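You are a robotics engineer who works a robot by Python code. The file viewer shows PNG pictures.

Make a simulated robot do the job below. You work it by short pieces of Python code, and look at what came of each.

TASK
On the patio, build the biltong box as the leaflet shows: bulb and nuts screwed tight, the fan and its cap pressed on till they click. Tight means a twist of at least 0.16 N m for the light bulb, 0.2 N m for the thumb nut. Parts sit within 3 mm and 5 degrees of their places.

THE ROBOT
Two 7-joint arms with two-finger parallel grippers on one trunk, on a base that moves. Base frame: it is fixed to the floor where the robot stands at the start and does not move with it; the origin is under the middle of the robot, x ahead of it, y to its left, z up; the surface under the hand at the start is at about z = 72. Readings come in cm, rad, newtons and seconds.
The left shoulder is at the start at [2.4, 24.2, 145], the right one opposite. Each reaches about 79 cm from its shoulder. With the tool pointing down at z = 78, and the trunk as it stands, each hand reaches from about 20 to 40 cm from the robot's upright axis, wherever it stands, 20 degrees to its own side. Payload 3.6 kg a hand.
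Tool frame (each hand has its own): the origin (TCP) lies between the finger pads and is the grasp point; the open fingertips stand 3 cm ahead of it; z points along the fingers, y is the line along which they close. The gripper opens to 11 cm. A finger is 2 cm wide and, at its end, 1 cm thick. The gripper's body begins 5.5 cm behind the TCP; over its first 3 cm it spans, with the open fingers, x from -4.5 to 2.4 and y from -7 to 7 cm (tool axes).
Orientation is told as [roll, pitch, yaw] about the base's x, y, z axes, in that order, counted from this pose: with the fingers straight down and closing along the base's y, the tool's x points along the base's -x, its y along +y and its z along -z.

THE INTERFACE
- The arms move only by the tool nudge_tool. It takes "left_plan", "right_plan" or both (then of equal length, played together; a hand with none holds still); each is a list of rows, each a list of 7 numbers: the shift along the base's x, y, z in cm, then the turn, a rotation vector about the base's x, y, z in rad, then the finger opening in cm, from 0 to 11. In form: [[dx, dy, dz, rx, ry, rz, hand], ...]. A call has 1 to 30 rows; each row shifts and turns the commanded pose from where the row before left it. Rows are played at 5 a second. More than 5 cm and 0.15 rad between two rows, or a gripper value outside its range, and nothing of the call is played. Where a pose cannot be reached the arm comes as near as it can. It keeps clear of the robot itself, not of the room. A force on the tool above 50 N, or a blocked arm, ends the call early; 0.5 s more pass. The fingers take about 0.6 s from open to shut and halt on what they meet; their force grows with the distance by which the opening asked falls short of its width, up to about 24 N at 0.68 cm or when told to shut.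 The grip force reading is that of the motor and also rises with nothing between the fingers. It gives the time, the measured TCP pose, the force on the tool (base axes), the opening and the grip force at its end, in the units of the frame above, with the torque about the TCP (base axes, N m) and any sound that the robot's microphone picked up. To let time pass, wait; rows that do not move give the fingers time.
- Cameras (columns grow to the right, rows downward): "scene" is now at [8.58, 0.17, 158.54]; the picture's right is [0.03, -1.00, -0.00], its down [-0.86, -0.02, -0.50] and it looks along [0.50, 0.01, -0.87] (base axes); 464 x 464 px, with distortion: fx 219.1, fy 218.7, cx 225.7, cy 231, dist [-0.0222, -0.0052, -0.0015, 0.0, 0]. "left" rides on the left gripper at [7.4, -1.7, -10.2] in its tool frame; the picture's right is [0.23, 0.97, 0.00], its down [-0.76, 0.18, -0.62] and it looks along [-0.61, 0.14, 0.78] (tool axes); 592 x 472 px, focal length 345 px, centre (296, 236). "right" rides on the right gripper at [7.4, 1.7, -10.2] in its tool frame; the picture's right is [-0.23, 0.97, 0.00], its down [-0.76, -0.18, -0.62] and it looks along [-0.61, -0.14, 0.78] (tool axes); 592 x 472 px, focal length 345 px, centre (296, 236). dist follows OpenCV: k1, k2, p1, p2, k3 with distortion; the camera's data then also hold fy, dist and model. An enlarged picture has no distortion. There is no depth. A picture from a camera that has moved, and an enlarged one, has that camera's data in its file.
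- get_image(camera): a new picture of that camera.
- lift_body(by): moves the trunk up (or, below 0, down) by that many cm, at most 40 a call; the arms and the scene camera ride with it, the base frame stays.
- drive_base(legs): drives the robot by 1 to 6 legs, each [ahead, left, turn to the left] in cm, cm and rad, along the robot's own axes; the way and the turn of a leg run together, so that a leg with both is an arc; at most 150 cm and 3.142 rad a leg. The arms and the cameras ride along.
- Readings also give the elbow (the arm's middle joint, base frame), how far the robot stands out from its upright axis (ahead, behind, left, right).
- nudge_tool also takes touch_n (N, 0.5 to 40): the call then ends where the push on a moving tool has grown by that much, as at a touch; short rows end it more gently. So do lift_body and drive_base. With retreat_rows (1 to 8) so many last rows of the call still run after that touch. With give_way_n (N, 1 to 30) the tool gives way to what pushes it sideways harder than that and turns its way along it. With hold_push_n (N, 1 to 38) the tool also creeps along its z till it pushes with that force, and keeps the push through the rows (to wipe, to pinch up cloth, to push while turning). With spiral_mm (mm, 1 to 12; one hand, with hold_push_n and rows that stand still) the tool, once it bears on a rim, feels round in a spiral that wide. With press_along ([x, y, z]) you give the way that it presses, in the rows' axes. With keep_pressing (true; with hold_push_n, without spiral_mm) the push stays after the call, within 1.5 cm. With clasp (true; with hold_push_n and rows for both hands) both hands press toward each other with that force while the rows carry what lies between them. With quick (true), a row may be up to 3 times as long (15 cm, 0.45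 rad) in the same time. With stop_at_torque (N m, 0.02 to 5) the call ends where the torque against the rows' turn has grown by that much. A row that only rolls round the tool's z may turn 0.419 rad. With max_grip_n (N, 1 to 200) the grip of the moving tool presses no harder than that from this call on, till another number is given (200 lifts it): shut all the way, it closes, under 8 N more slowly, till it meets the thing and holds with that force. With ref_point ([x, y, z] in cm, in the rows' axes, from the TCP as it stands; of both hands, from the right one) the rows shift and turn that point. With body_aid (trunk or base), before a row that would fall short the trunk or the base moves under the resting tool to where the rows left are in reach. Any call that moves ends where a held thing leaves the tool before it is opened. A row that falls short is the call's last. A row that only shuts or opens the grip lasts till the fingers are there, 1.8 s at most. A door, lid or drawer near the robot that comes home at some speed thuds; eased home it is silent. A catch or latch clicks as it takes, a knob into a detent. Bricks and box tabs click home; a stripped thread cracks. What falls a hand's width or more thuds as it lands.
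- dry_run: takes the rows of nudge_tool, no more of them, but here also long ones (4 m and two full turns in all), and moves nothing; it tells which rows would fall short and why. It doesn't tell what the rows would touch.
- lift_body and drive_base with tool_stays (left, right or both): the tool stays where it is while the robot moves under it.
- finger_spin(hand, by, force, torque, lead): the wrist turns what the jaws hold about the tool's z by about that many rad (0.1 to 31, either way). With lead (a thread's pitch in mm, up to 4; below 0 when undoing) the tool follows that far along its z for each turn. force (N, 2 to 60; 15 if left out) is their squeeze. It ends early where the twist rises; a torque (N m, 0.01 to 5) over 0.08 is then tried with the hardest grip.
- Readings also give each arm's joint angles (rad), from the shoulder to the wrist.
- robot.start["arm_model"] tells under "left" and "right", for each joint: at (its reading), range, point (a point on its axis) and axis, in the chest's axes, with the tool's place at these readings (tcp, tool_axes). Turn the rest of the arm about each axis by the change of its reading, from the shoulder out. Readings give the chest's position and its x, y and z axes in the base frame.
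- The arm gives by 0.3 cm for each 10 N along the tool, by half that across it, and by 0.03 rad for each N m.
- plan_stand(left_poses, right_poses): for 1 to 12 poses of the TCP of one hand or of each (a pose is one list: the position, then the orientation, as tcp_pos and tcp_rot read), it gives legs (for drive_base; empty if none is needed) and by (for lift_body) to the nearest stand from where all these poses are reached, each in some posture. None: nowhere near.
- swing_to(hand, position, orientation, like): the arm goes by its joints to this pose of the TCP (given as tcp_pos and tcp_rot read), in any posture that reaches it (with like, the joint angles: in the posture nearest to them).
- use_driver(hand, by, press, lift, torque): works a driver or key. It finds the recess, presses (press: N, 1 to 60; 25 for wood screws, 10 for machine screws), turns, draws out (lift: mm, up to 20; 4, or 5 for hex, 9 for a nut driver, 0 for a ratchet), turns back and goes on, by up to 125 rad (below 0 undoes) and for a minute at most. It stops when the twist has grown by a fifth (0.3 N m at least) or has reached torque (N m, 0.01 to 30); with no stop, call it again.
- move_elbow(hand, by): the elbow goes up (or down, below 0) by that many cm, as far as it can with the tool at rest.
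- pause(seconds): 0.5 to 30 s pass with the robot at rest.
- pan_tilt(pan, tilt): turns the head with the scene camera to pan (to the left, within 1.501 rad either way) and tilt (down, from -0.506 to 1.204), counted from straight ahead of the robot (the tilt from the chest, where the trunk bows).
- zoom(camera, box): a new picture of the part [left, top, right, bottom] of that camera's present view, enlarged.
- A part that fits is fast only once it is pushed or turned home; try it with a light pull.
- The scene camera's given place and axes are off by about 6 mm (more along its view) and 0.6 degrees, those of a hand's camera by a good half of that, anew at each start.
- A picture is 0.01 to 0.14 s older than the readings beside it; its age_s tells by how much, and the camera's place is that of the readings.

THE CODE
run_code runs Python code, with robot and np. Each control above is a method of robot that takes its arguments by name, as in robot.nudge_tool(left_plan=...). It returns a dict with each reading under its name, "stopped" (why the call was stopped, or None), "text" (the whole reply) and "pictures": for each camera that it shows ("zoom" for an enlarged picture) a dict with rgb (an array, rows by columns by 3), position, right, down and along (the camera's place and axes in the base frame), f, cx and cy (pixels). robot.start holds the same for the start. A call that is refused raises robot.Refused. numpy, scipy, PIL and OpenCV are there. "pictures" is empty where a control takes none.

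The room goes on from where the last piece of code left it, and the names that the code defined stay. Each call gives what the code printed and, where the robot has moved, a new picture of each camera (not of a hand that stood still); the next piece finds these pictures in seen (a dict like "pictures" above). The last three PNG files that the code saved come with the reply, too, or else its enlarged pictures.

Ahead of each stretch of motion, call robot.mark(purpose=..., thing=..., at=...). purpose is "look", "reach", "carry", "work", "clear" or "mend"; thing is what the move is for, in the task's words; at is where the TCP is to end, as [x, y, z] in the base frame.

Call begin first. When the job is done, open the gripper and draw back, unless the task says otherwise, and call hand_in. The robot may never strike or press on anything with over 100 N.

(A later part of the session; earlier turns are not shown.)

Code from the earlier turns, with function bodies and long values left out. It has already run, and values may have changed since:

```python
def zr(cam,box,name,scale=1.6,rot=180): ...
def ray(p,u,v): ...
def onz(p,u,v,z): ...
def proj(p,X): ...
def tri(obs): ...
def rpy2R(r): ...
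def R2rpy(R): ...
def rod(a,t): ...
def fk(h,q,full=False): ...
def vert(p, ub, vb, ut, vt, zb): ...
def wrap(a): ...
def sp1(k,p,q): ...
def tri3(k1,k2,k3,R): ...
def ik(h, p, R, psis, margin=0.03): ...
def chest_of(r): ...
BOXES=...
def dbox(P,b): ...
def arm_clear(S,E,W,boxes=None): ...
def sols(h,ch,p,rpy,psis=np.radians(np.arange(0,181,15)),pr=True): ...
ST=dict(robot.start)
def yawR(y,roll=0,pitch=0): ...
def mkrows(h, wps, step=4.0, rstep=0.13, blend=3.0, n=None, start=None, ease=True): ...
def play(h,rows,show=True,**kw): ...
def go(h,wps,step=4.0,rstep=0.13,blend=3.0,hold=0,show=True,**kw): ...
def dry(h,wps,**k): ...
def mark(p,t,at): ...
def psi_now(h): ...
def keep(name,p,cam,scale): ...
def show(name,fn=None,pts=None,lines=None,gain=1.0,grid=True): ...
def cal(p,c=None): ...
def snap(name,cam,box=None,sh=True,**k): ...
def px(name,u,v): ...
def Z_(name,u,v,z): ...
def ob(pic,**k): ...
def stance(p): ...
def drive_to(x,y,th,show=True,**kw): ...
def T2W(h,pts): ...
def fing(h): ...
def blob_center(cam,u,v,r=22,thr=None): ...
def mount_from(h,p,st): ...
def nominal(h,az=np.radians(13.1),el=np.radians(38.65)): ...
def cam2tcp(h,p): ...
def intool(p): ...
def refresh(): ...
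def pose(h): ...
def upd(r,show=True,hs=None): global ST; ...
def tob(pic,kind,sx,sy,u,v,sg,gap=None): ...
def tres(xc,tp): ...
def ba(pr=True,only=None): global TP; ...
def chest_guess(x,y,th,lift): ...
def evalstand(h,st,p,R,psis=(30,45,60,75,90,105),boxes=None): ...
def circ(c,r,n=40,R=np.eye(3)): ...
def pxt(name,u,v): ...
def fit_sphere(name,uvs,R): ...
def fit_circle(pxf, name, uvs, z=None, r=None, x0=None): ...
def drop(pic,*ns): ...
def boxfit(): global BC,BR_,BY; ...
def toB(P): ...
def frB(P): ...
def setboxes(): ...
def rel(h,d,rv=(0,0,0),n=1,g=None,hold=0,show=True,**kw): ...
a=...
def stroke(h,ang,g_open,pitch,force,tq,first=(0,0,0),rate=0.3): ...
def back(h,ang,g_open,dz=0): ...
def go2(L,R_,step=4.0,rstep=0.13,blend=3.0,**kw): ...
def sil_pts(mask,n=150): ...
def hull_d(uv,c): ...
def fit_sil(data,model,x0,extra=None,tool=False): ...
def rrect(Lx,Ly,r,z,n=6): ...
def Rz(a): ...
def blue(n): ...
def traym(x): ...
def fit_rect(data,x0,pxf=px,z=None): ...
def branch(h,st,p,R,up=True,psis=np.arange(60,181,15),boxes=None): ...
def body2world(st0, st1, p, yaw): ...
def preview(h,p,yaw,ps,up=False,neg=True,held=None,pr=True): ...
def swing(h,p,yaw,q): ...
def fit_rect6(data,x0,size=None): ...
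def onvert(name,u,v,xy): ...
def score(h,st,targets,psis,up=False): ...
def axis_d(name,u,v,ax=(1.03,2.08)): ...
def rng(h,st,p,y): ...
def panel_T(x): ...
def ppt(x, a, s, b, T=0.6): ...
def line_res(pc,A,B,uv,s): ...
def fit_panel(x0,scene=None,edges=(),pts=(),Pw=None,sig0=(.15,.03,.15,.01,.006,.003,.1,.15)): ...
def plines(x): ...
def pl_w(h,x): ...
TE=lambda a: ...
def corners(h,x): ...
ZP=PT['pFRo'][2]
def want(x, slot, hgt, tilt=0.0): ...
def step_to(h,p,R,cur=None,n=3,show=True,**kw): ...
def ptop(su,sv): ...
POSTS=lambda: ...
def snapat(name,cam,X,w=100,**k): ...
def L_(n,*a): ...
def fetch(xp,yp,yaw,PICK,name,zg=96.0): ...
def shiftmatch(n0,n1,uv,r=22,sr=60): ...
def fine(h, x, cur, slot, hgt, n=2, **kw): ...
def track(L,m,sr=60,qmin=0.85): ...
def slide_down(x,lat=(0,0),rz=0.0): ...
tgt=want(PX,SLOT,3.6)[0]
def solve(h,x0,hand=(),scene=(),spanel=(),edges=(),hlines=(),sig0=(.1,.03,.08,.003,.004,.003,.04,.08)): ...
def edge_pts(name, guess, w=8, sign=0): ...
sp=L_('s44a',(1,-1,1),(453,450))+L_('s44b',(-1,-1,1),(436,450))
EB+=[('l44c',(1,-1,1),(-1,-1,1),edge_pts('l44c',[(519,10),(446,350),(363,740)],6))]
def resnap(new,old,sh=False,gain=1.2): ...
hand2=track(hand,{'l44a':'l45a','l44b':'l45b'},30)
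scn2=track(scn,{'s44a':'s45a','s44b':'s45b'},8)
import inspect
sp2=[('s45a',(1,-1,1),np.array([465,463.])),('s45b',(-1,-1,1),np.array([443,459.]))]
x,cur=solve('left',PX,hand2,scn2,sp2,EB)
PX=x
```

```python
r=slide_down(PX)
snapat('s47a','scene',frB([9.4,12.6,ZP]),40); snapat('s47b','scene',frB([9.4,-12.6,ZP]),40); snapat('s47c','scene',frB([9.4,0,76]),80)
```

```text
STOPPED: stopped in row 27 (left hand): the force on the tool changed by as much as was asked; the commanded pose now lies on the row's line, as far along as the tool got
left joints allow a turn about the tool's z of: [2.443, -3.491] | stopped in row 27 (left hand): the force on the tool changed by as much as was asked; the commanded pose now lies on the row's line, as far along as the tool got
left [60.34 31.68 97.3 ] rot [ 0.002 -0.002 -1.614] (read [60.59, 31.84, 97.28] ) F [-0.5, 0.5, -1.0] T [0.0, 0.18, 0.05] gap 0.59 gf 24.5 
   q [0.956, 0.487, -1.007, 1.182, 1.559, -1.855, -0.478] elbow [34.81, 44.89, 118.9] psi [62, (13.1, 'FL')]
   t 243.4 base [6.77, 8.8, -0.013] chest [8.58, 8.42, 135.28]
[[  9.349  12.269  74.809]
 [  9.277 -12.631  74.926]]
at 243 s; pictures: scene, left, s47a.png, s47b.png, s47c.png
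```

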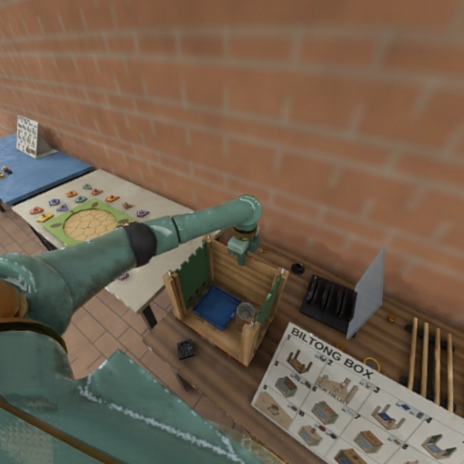

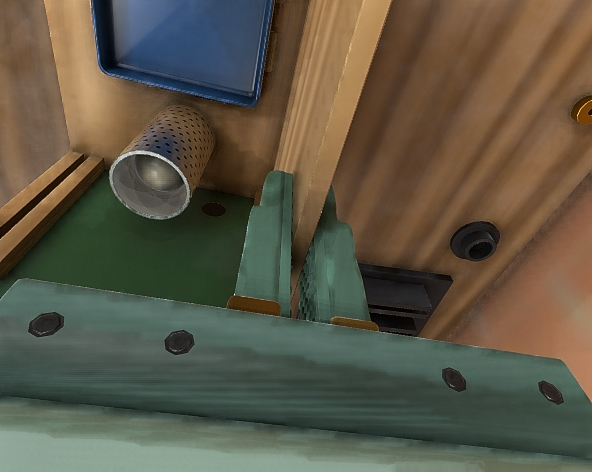

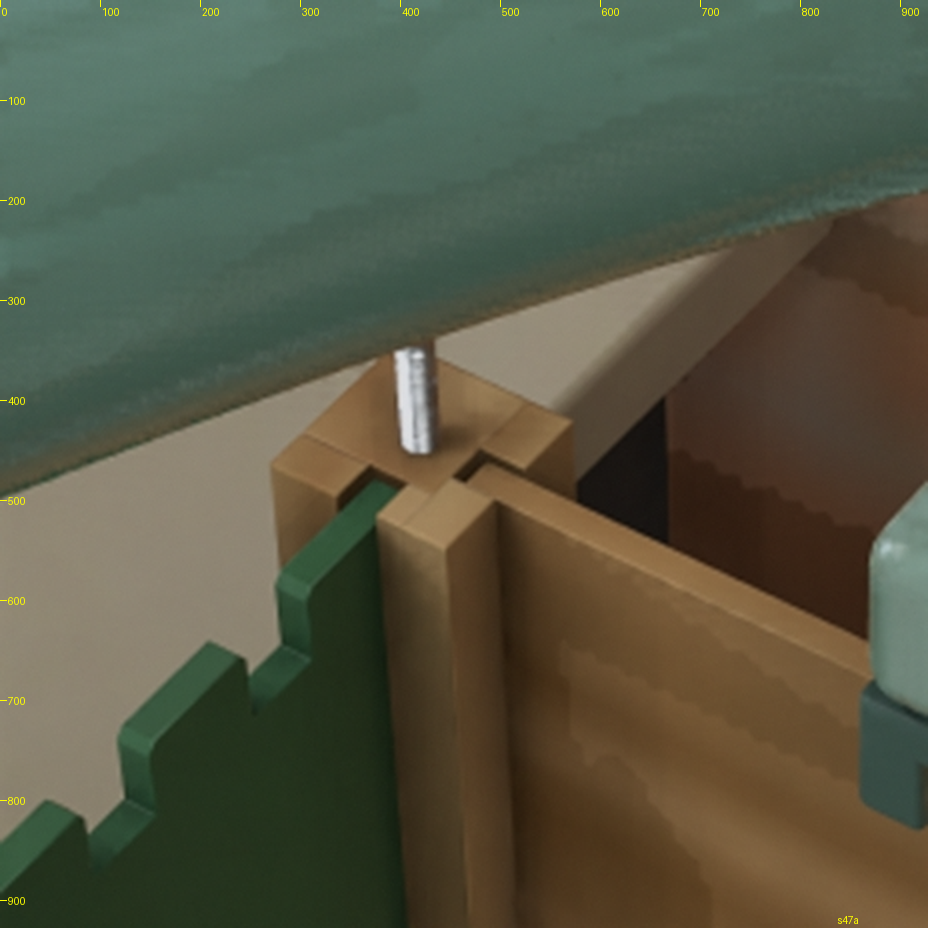

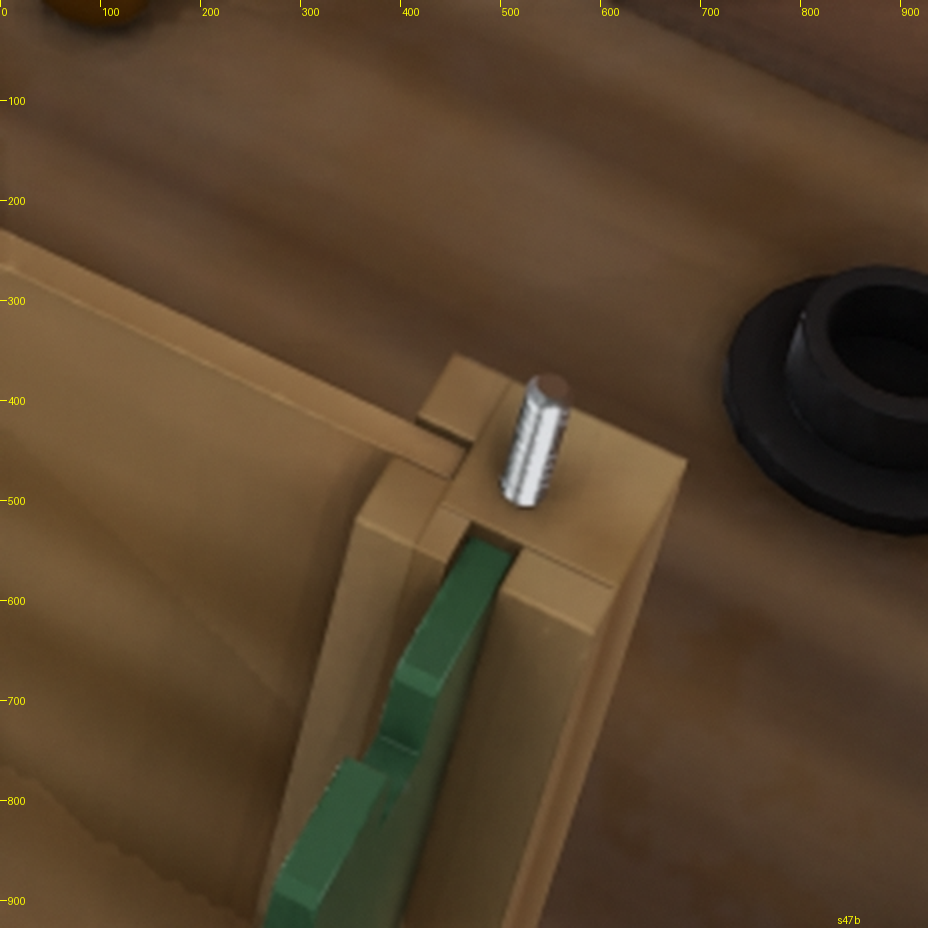

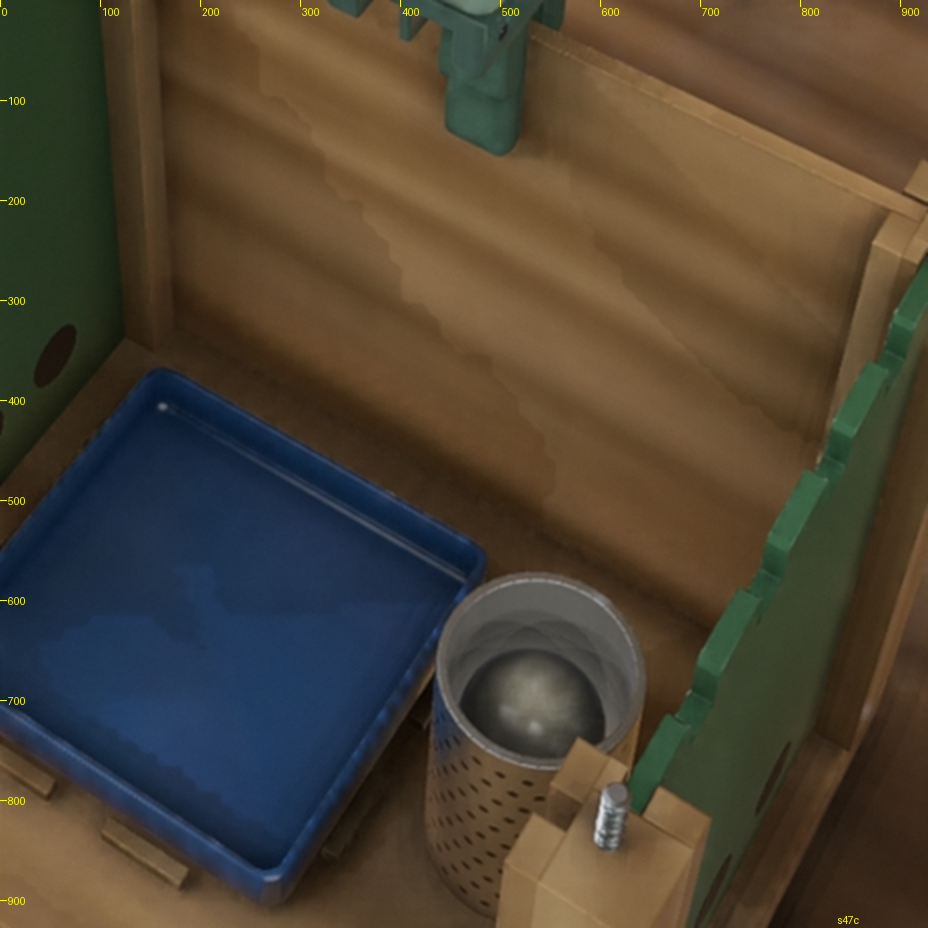

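```python
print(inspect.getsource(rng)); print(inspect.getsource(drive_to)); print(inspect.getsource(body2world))
print(rng('left',(10,-12,-0.65,-10),[77.05,-8.2,95.9],0.009))
print(rng('left',(10,-12,-0.65,-10),[77.05,-8.2,122],0.009))
for st in [(7,8,0,-10),(4,8,0,-10),(2,8,0,-10),(7,4,0,-10),(7,0,0.2,-10),(4,0,0.0,-10)]:
    print(st)
    for z in (125,121.5,97.3):
        print('  ',rng('left',st,frB([-9.4,0,z]),BY-np.pi/2))
```

```text
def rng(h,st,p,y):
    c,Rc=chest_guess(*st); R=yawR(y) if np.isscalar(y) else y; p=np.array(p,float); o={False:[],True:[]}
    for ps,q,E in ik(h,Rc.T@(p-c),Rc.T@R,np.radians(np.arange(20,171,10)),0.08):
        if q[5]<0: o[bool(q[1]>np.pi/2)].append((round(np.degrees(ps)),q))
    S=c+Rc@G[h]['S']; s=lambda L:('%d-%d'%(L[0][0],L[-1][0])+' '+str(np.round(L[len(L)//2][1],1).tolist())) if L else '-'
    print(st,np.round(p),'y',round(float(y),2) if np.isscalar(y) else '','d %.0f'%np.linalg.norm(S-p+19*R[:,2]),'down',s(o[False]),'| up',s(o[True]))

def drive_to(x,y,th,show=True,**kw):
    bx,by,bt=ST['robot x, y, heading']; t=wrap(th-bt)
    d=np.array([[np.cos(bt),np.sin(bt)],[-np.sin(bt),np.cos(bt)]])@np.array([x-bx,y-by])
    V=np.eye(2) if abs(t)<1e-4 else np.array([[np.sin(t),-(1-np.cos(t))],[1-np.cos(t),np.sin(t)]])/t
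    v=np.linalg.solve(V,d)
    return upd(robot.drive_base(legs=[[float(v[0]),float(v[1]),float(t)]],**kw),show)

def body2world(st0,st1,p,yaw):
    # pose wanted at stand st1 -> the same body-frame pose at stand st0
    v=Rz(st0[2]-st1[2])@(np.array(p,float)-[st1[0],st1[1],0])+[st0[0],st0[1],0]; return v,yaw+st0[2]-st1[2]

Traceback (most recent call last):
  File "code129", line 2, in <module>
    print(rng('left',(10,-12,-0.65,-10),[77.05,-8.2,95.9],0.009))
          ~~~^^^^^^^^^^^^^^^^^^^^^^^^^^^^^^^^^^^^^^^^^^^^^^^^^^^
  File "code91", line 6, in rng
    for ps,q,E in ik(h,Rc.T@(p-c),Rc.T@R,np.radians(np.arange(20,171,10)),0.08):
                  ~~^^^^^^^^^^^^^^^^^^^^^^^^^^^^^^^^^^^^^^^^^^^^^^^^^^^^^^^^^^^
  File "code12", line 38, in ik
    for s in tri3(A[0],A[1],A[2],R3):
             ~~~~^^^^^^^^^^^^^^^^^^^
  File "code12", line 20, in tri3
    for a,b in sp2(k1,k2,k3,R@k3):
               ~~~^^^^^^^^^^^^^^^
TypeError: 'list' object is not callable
at 243 s; pictures: none, as the robot has not moved
```

```python
def sp2(k1,k2,p,q):
    c=k1@k2; al=(c*(k2@p)-k1@q)/(c*c-1); be=(c*(k1@q)-k2@p)/(c*c-1); n=np.cross(k1,k2)
    g2=(p@p-al*al-be*be-2*al*be*c)/(n@n)
    if g2<0: return []
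    out=[]
    for s in (1,-1):
        z=al*k1+be*k2+s*np.sqrt(g2)*n; out.append((sp1(k1,z,q),sp1(k2,p,z)))
    return out
rng('left',(10,-12,-0.65,-10),[77.05,-8.2,95.9],0.009)
rng('left',(10,-12,-0.65,-10),[77.05,-8.2,122],0.009)
for st in [(7,8,0,-10),(4,8,0,-10),(2,8,0,-10),(7,4,0,-10),(7,0,0.2,-10),(4,0,0.0,-10)]:
    for z in (125,121.5,97.3):
        rng('left',st,frB([-9.4,0,z]),BY-np.pi/2)
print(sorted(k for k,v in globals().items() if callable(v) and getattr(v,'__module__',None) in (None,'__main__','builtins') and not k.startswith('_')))
print(BOXES)
```

```text
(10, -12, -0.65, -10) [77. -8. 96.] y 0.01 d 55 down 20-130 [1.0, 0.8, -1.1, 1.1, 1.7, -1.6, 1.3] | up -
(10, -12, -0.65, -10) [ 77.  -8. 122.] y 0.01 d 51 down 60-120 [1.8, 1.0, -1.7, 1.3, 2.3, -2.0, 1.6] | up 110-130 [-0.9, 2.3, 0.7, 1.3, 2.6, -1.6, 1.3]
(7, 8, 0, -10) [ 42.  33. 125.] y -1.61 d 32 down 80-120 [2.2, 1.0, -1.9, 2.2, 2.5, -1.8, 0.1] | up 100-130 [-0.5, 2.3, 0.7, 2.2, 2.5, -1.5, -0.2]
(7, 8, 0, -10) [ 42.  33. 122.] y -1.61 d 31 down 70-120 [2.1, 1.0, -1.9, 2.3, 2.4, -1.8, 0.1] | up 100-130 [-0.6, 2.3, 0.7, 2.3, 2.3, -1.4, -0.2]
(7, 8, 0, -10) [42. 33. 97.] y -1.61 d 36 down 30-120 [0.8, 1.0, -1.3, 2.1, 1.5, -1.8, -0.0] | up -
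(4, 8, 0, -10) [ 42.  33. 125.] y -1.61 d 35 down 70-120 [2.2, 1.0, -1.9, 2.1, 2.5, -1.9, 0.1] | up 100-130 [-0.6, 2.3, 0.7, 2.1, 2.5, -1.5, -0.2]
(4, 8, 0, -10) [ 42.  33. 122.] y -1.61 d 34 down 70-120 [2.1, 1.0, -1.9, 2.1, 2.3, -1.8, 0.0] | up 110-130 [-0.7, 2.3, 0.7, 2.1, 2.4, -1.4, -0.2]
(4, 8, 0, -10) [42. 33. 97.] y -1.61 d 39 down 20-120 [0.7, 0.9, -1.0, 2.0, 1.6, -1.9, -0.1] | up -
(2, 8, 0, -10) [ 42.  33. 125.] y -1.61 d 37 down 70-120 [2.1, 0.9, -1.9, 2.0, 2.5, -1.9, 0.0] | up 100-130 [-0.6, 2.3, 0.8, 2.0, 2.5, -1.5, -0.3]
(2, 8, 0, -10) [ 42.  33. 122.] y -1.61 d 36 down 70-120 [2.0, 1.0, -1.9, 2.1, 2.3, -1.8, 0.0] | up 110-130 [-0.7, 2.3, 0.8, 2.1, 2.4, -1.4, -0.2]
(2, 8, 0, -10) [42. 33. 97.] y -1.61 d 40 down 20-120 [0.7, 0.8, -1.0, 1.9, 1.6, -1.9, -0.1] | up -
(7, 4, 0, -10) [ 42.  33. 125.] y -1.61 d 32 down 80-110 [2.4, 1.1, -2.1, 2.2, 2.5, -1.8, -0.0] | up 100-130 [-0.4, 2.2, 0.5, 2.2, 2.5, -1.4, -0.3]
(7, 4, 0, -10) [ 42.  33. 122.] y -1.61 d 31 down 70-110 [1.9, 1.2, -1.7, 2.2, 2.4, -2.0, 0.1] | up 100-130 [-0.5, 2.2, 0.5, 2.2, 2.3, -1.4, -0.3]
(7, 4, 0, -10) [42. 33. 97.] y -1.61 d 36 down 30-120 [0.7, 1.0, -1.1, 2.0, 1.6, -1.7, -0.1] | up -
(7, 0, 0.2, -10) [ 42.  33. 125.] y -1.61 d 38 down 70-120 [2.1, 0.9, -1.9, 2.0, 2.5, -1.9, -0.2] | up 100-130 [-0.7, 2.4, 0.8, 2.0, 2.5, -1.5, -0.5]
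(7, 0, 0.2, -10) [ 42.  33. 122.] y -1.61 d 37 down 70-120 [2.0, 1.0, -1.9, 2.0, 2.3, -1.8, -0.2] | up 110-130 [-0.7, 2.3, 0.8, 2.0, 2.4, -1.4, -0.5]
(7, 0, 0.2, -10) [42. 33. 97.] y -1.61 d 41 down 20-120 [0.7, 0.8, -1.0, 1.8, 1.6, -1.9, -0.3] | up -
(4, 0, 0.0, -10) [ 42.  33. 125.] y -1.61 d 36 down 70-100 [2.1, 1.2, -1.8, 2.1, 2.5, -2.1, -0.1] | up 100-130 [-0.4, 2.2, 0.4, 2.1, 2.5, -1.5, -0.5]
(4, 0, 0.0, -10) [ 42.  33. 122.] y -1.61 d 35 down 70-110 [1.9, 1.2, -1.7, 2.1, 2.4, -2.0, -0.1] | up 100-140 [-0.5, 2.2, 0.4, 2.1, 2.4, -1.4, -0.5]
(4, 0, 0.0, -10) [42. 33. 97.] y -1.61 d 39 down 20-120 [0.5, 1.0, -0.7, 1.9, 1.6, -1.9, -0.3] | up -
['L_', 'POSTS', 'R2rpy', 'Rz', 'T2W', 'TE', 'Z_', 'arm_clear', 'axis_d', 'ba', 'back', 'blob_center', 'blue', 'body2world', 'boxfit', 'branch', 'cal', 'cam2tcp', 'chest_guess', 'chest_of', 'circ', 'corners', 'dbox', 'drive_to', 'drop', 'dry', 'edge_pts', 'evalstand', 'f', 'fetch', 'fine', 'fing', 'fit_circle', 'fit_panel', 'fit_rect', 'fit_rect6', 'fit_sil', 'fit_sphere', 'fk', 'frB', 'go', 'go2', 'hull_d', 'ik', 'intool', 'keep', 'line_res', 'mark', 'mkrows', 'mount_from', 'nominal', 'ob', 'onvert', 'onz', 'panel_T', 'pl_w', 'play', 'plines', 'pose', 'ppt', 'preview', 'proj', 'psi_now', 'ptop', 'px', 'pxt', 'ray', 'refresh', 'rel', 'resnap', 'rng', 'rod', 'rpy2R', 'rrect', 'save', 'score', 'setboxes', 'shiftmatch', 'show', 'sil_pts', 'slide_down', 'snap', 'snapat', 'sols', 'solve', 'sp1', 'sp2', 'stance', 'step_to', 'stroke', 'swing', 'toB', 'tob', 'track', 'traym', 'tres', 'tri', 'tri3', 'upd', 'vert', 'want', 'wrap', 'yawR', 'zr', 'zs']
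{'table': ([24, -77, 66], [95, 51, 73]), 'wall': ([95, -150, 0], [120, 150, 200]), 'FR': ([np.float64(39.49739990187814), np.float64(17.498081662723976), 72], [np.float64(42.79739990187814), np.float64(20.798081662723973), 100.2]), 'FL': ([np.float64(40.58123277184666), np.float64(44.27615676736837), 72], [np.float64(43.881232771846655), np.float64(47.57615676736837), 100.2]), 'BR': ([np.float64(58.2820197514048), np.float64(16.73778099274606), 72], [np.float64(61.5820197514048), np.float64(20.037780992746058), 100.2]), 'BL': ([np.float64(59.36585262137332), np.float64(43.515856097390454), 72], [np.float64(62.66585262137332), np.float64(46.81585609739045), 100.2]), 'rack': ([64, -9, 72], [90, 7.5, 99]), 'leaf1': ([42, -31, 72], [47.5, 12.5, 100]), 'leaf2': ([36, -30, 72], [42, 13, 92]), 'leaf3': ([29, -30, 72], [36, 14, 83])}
at 243 s; pictures: none, as the robot has not moved
```

```python
p,_=pose('left')
mark('clear','wooden back panel',[p[0],p[1],105])
fetch(77.05,-8.2,0.009,(10,-12,-0.65),'clear front panel',95.9)
snap('l48','left',sh=False)
E_=[np.array([[64.6,-8.33+s,97.25],[89.55,-8.06+s,97.25]]) for s in (-.3,.3)]
show('l48',lines=E_)
```

```text
left joints allow a turn about the tool's z of: [4.363, -1.571]
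left [ 76.88  -8.31 101.5 ] rot [0.005 0.002 0.016] (read [77.05, -8.33, 101.39] ) F [0.0, -1.0, -0.3] T [0.0, 0.03, 0.01] gap 2.16 gf 0.0 
   q [1.03, 0.862, -1.059, 1.173, 1.765, -1.778, 1.428] elbow [56.39, 11.52, 124.09] psi [75, (12.5, 'wall')]
   t 252.5 base [10.66, -12.55, -0.629] chest [11.86, -13.28, 135.33]
at 252 s; pictures: scene, right, left, l48.png
```

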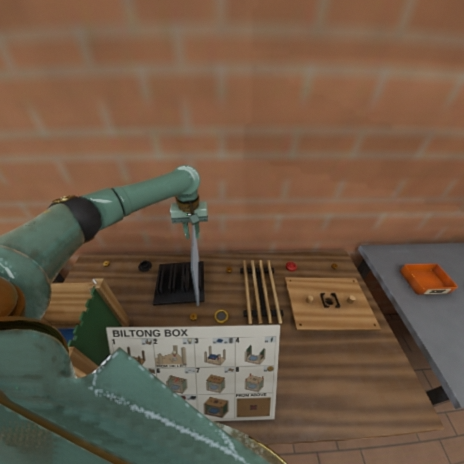

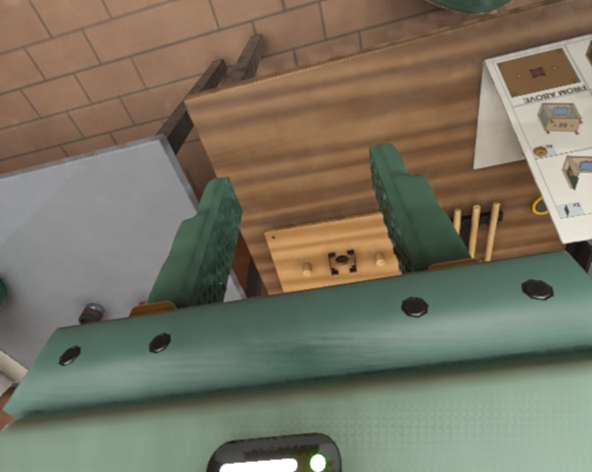

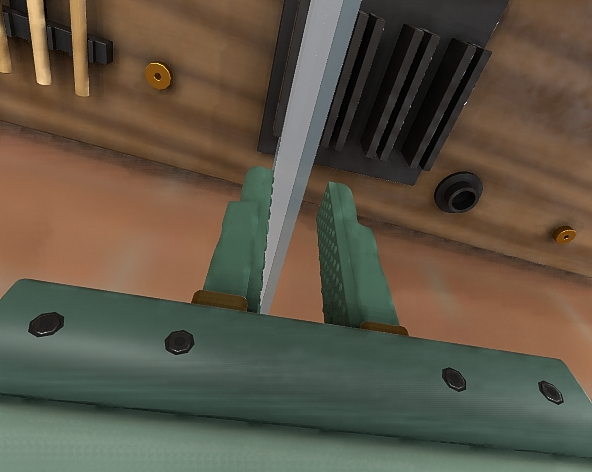

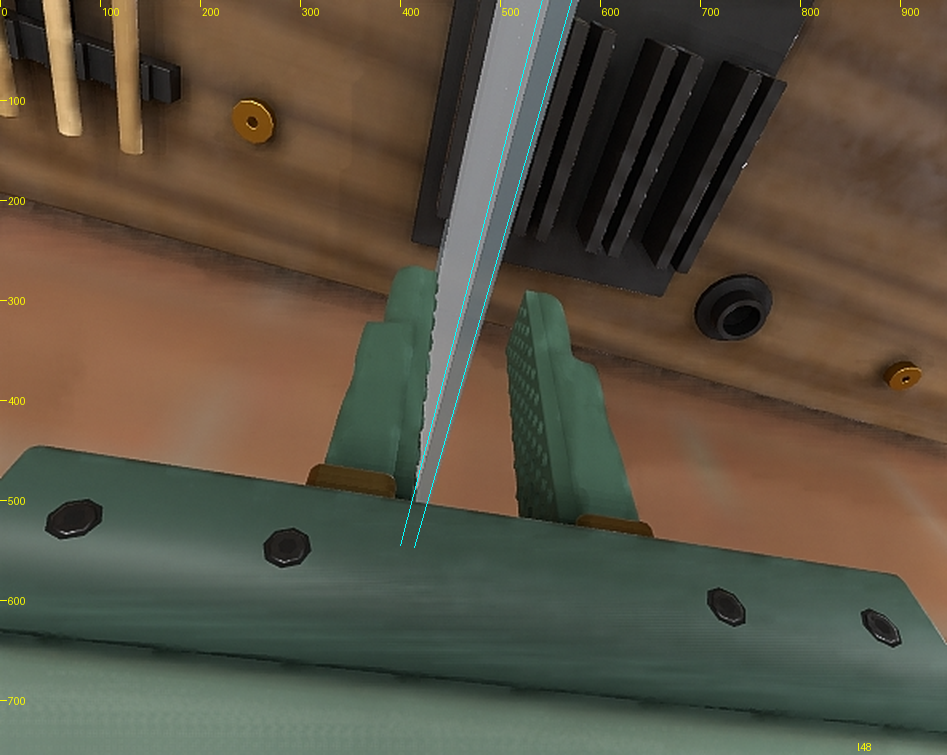

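```python
snap('l48a','left',[230,0,430,160],sh=False); show('l48a',lines=E_)
snap('s48a','scene',[230,245,310,325]); snap('s48b','scene',[278,240,388,350])
snap('s48c','scene',[165,215,245,330],sh=False); snap('r48a','right',[250,190,410,318],sh=False); snap('r48b','right',[430,170,570,282],sh=False)
snap('l48b','left',[0,0,200,160],sh=False)
```

```text
at 252 s; pictures: l48a.png, s48a.png, s48b.png
```

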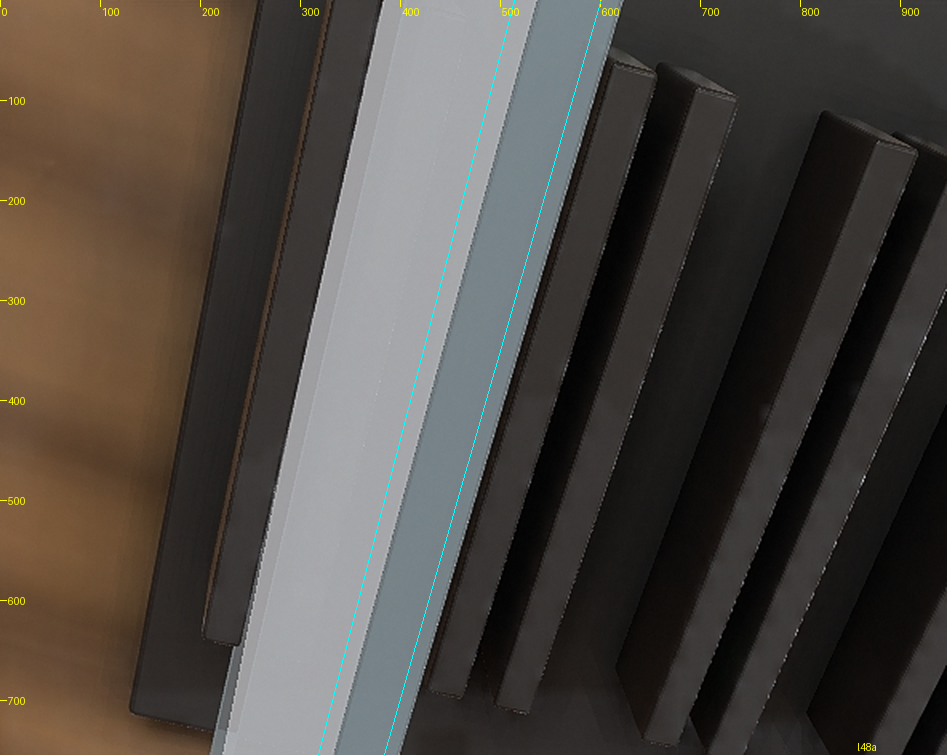

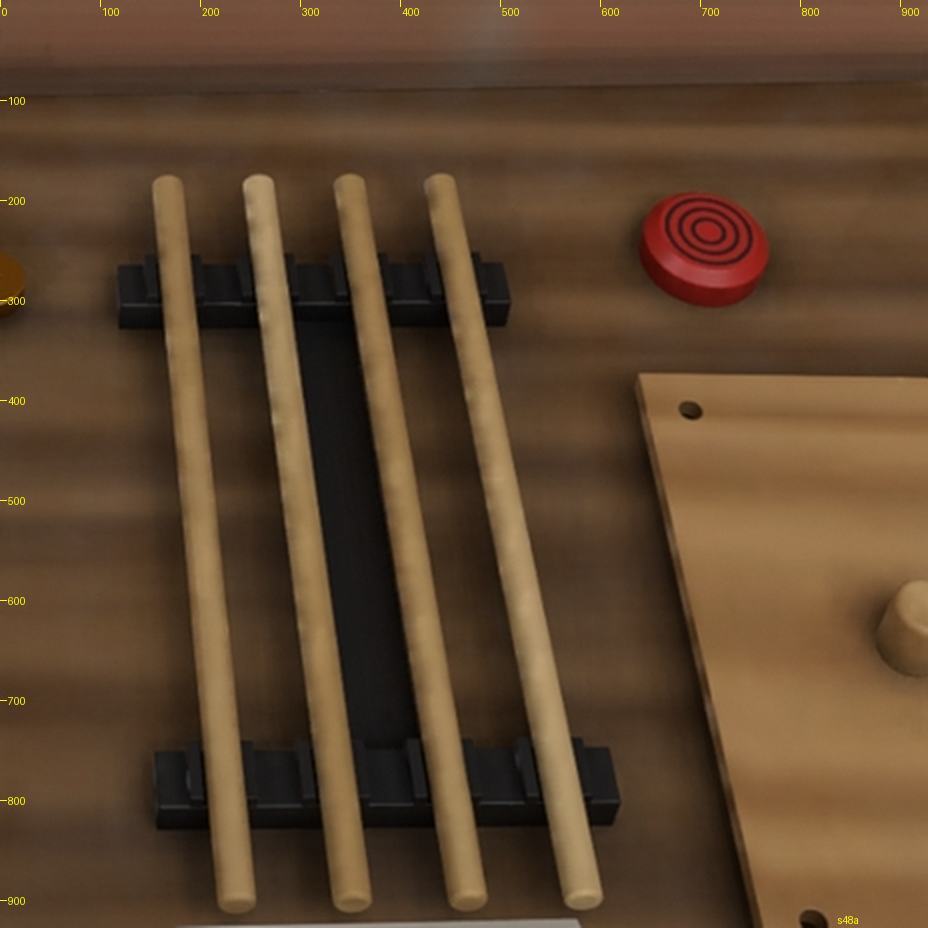

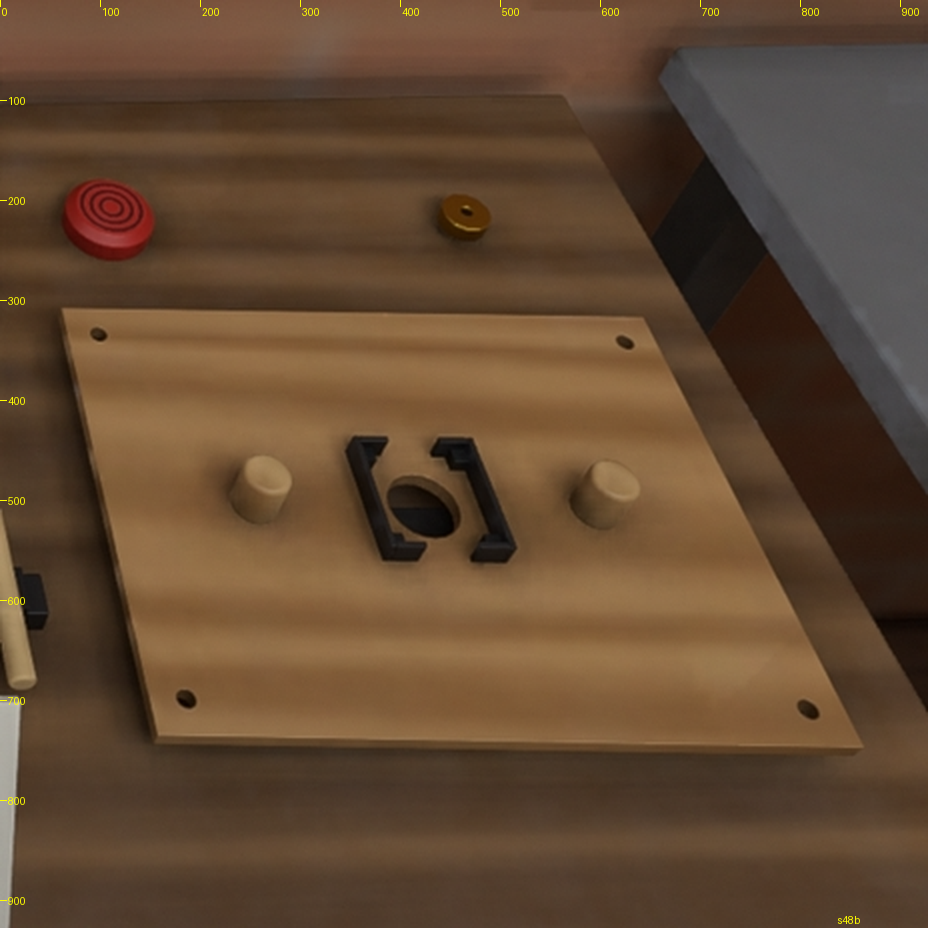

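```python
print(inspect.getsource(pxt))
a=[pxt('l48a',u,v,4.25) for u,v in [(537,0),(622,0),(334,755),(399,755)]]
print(np.round(a,3))
dy=np.mean([q[1] for q in a]); p,R=pose('left')
tgt=np.array([77.05,p[1],95.9])+[0,dy-0.0,0]; print(dy,tgt)
go('left',[([77.05,tgt[1],99.5],0.010,2.2),(tgt,0.010,2.2)],step=2,touch_n=6)
r=play('left',[[0,0,0,0,0,0,0]]*2)
snap('l49a','left',[230,0,430,160]); snap('l49b','left',[190,160,390,320])
```

```text
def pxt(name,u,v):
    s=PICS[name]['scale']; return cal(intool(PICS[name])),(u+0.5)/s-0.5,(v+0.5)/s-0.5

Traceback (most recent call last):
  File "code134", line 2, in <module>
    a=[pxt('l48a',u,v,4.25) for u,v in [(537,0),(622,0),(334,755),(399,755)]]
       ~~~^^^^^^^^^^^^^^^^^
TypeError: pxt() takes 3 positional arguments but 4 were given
at 252 s; pictures: none, as the robot has not moved
```

```python
def ZT_(n,u,v,z): return onz(*pxt(n,u,v),z)
a=[ZT_('l48a',u,v,4.25) for u,v in [(537,0),(622,0),(334,755),(399,755)]]
print(np.round(a,3))
dy=np.mean([q[1] for q in a]); p,R=pose('left')
tgt=np.array([77.05,p[1]+dy,95.9]); print(dy,tgt)
assert abs(dy)<0.5
go('left',[([77.05,tgt[1],99.5],0.010,2.2),(tgt,0.010,2.2)],step=2,touch_n=6)
r=play('left',[[0,0,0,0,0,0,0]]*2)
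snap('l49a','left',[230,0,430,160]); snap('l49b','left',[190,160,390,320])
```

```text
[[ 7.028 -0.014  4.25 ]
 [ 7.166  0.576  4.25 ]
 [ 1.022 -0.055  4.25 ]
 [ 1.161  0.536  4.25 ]]
0.26072726677476166 [77.05  -8.054 95.9  ]
left joints allow a turn about the tool's z of: [4.189, -1.745]
left [77.13 -7.93 95.97] rot [-0.004  0.002  0.006] (read [77.23, -8.09, 95.91] ) F [-0.4, -0.2, 0.6] T [-0.01, -0.04, 0.02] gap 2.16 gf 0.1 
   q [0.956, 0.792, -1.051, 1.03, 1.667, -1.627, 1.279] elbow [55.64, 10.16, 121.96] psi [76, (10.4, 'rack')]
   t 255.2 base [10.66, -12.55, -0.629] chest [11.87, -13.27, 135.33]
left joints allow a turn about the tool's z of: [4.189, -1.745]
left [77.17 -7.9  95.86] rot [-0.006  0.002  0.005] (read [77.25, -7.98, 95.87] ) F [-1.5, -0.1, 0.4] T [-0.01, 0.02, 0.0] gap 0.59 gf 23.7 
   q [0.955, 0.792, -1.051, 1.028, 1.667, -1.625, 1.276] elbow [55.64, 10.16, 121.96] psi [76, (10.3, 'rack')]
   t 255.9 base [10.65, -12.55, -0.629] chest [11.85, -13.26, 135.33]
at 256 s; pictures: scene, left, l49a.png, l49b.png
```

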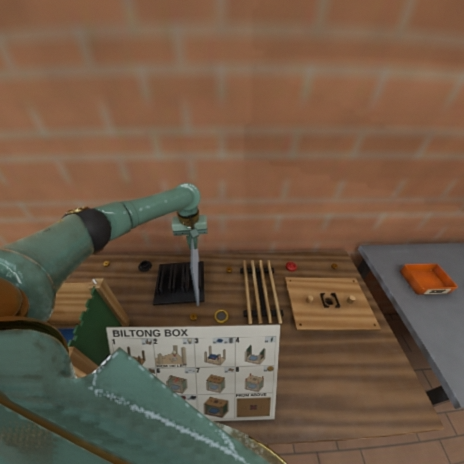

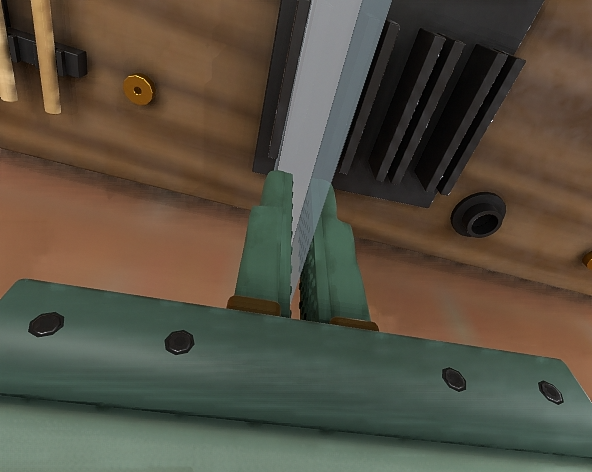

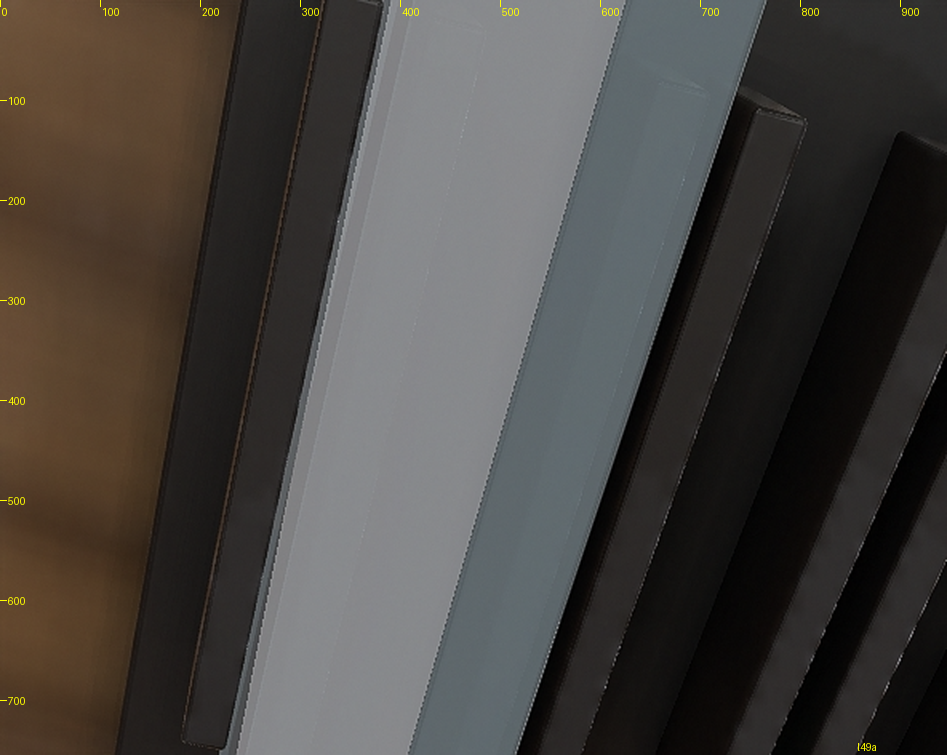

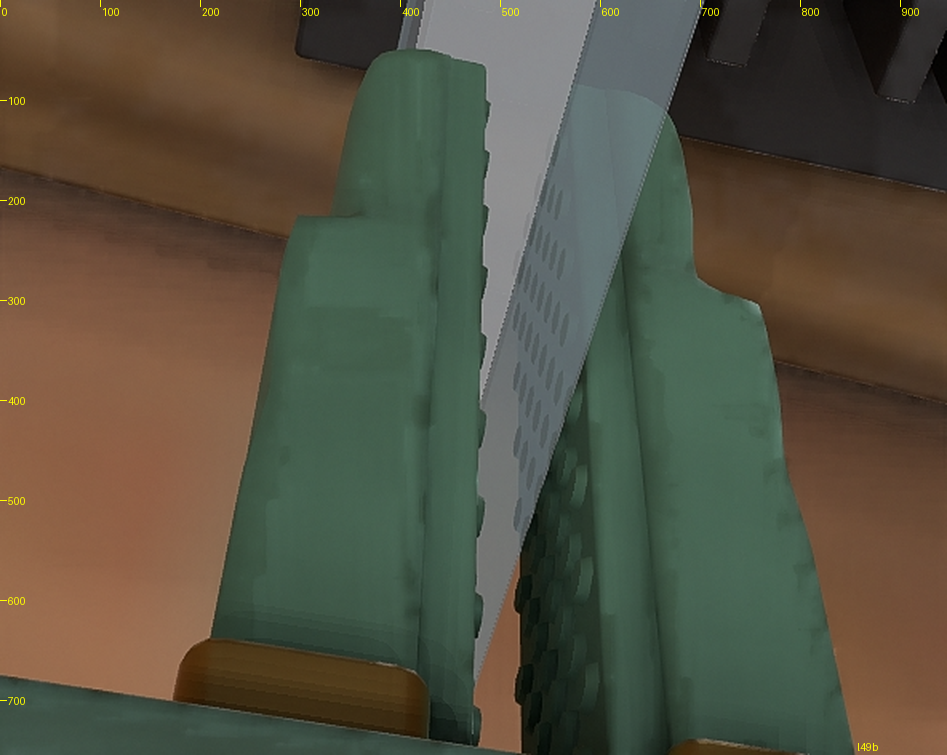

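```python
p,R=pose('left'); PX=np.array([p[0]-77.03,0.003,p[2]-97.25,0.0005,0,-0.002,24.92,23.72]); print(PX)
SLOT=(-9.4,0,-np.pi/2); PLACE=(4,8,0)
pw,Rw=want(PX,SLOT,3.8); print(pw)
mark('carry','clear front panel',[pw[0],pw[1],97.3])
r=play('left',[[0,0,0.5,0,0,0,0]]*2+[[0,0,2,0,0,0,0]]*2)
assert not r['stopped'] and abs(r['left_force'][2])<8 if 'left_force' in r else True
pp,yy=body2world(ST['robot x, y, heading'],PLACE,pw,BY-np.pi/2); print(pp,yy)
r=go('left',[([76,-8,110],0.0,0),([72,-9,123],-0.35,0),(pp,yy,0)])
print(corners('left',PX)[:,2])
```

```text
[ 0.141  0.003 -1.387  0.001  0.    -0.002 24.92  23.72 ]
[ 41.686  32.397 124.912]
left joints allow a turn about the tool's z of: [4.363, -1.571]
left [ 77.44  -7.95 101.07] rot [-0.003  0.001  0.004] (read [77.27, -8.0, 100.91] ) F [-0.8, -0.2, -4.3] T [0.02, 0.02, 0.03] gap 0.59 gf 23.6 
   q [1.014, 0.86, -1.042, 1.154, 1.754, -1.765, 1.389] elbow [56.09, 11.38, 123.74] psi [75, (12.2, 'wall')]
   t 257.4 base [10.66, -12.55, -0.629] chest [11.93, -13.47, 135.35]
[ 55.487 -14.994 124.912] -2.239895274560105
left joints allow a turn about the tool's z of: [3.665, -3.316]
left [ 55.29 -15.01 124.82] rot [ 0.001  0.001 -2.237] (read [55.42, -14.9, 124.87] ) F [0.6, -0.3, -4.2] T [0.02, 0.01, 0.01] gap 0.59 gf 23.9 
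   q [1.538, 0.956, -1.189, 2.091, 2.599, -2.386, 0.438] elbow [58.07, 12.56, 135.17] psi [78, (28.9, 'BR')]
   t 262.2 base [10.66, -12.55, -0.629] chest [11.89, -13.33, 135.37]
[102.505 102.474]
at 262 s; pictures: scene, left
```

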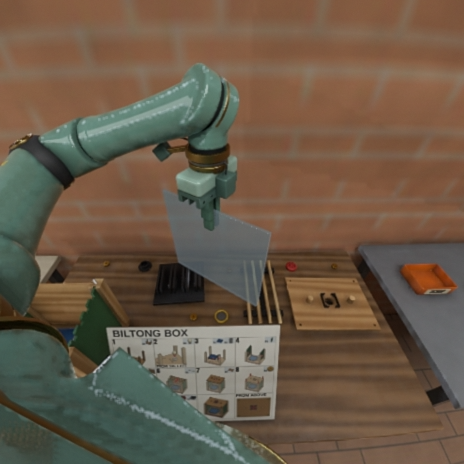

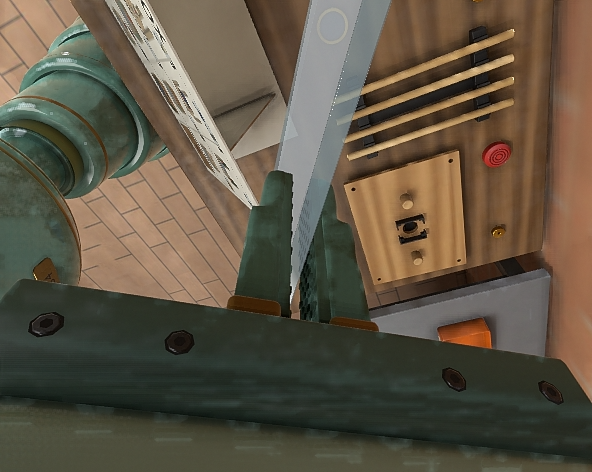

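```python
snap('l50a','left',[330,10,530,170],sh=False); snap('l50b','left',[330,135,530,295],sh=False)
snap('s50a','scene',[150,180,290,320],sh=False)
drive_to(*PLACE)
print(corners('left',PX))
snapat('s51a','scene',frB([-9.4,12.6,ZP+1.5]),50); snapat('s51b','scene',frB([-9.4,-12.6,ZP+1.5]),50); snap('l51','left')
```

```text
left [ 41.78  32.02 124.72] rot [-0.004 -0.001 -1.625] (read [41.86, 32.01, 124.72] ) F [-0.1, 0.0, -4.8] T [-0.02, 0.01, 0.03] gap 0.59 gf 24.2 
   q [1.534, 0.955, -1.187, 2.089, 2.597, -2.384, 0.431] elbow [28.27, 56.15, 134.77] psi [77, (31.7, 'FL')]
right [ 33.3  -23.44 119.8 ] rot [ 0.001 -0.     0.547] (read [33.3, -23.32, 120.0] ) F [0.1, 0.0, -0.7] T [0.0, 0.01, -0.01] gap 6.0 gf 0.1 
   q [1.691, 1.375, -1.513, 2.395, 2.358, -2.026, 1.141] elbow [15.64, -46.07, 136.21] psi [87, (34.3, 'leaf1')]
   t 264.6 base [4.03, 8.21, -0.007] chest [5.49, 8.26, 135.43]
[[ -9.243  12.065 102.373]
 [ -9.553 -12.853 102.403]]
at 265 s; pictures: scene, right, left, s51a.png, s51b.png, l51.png
```

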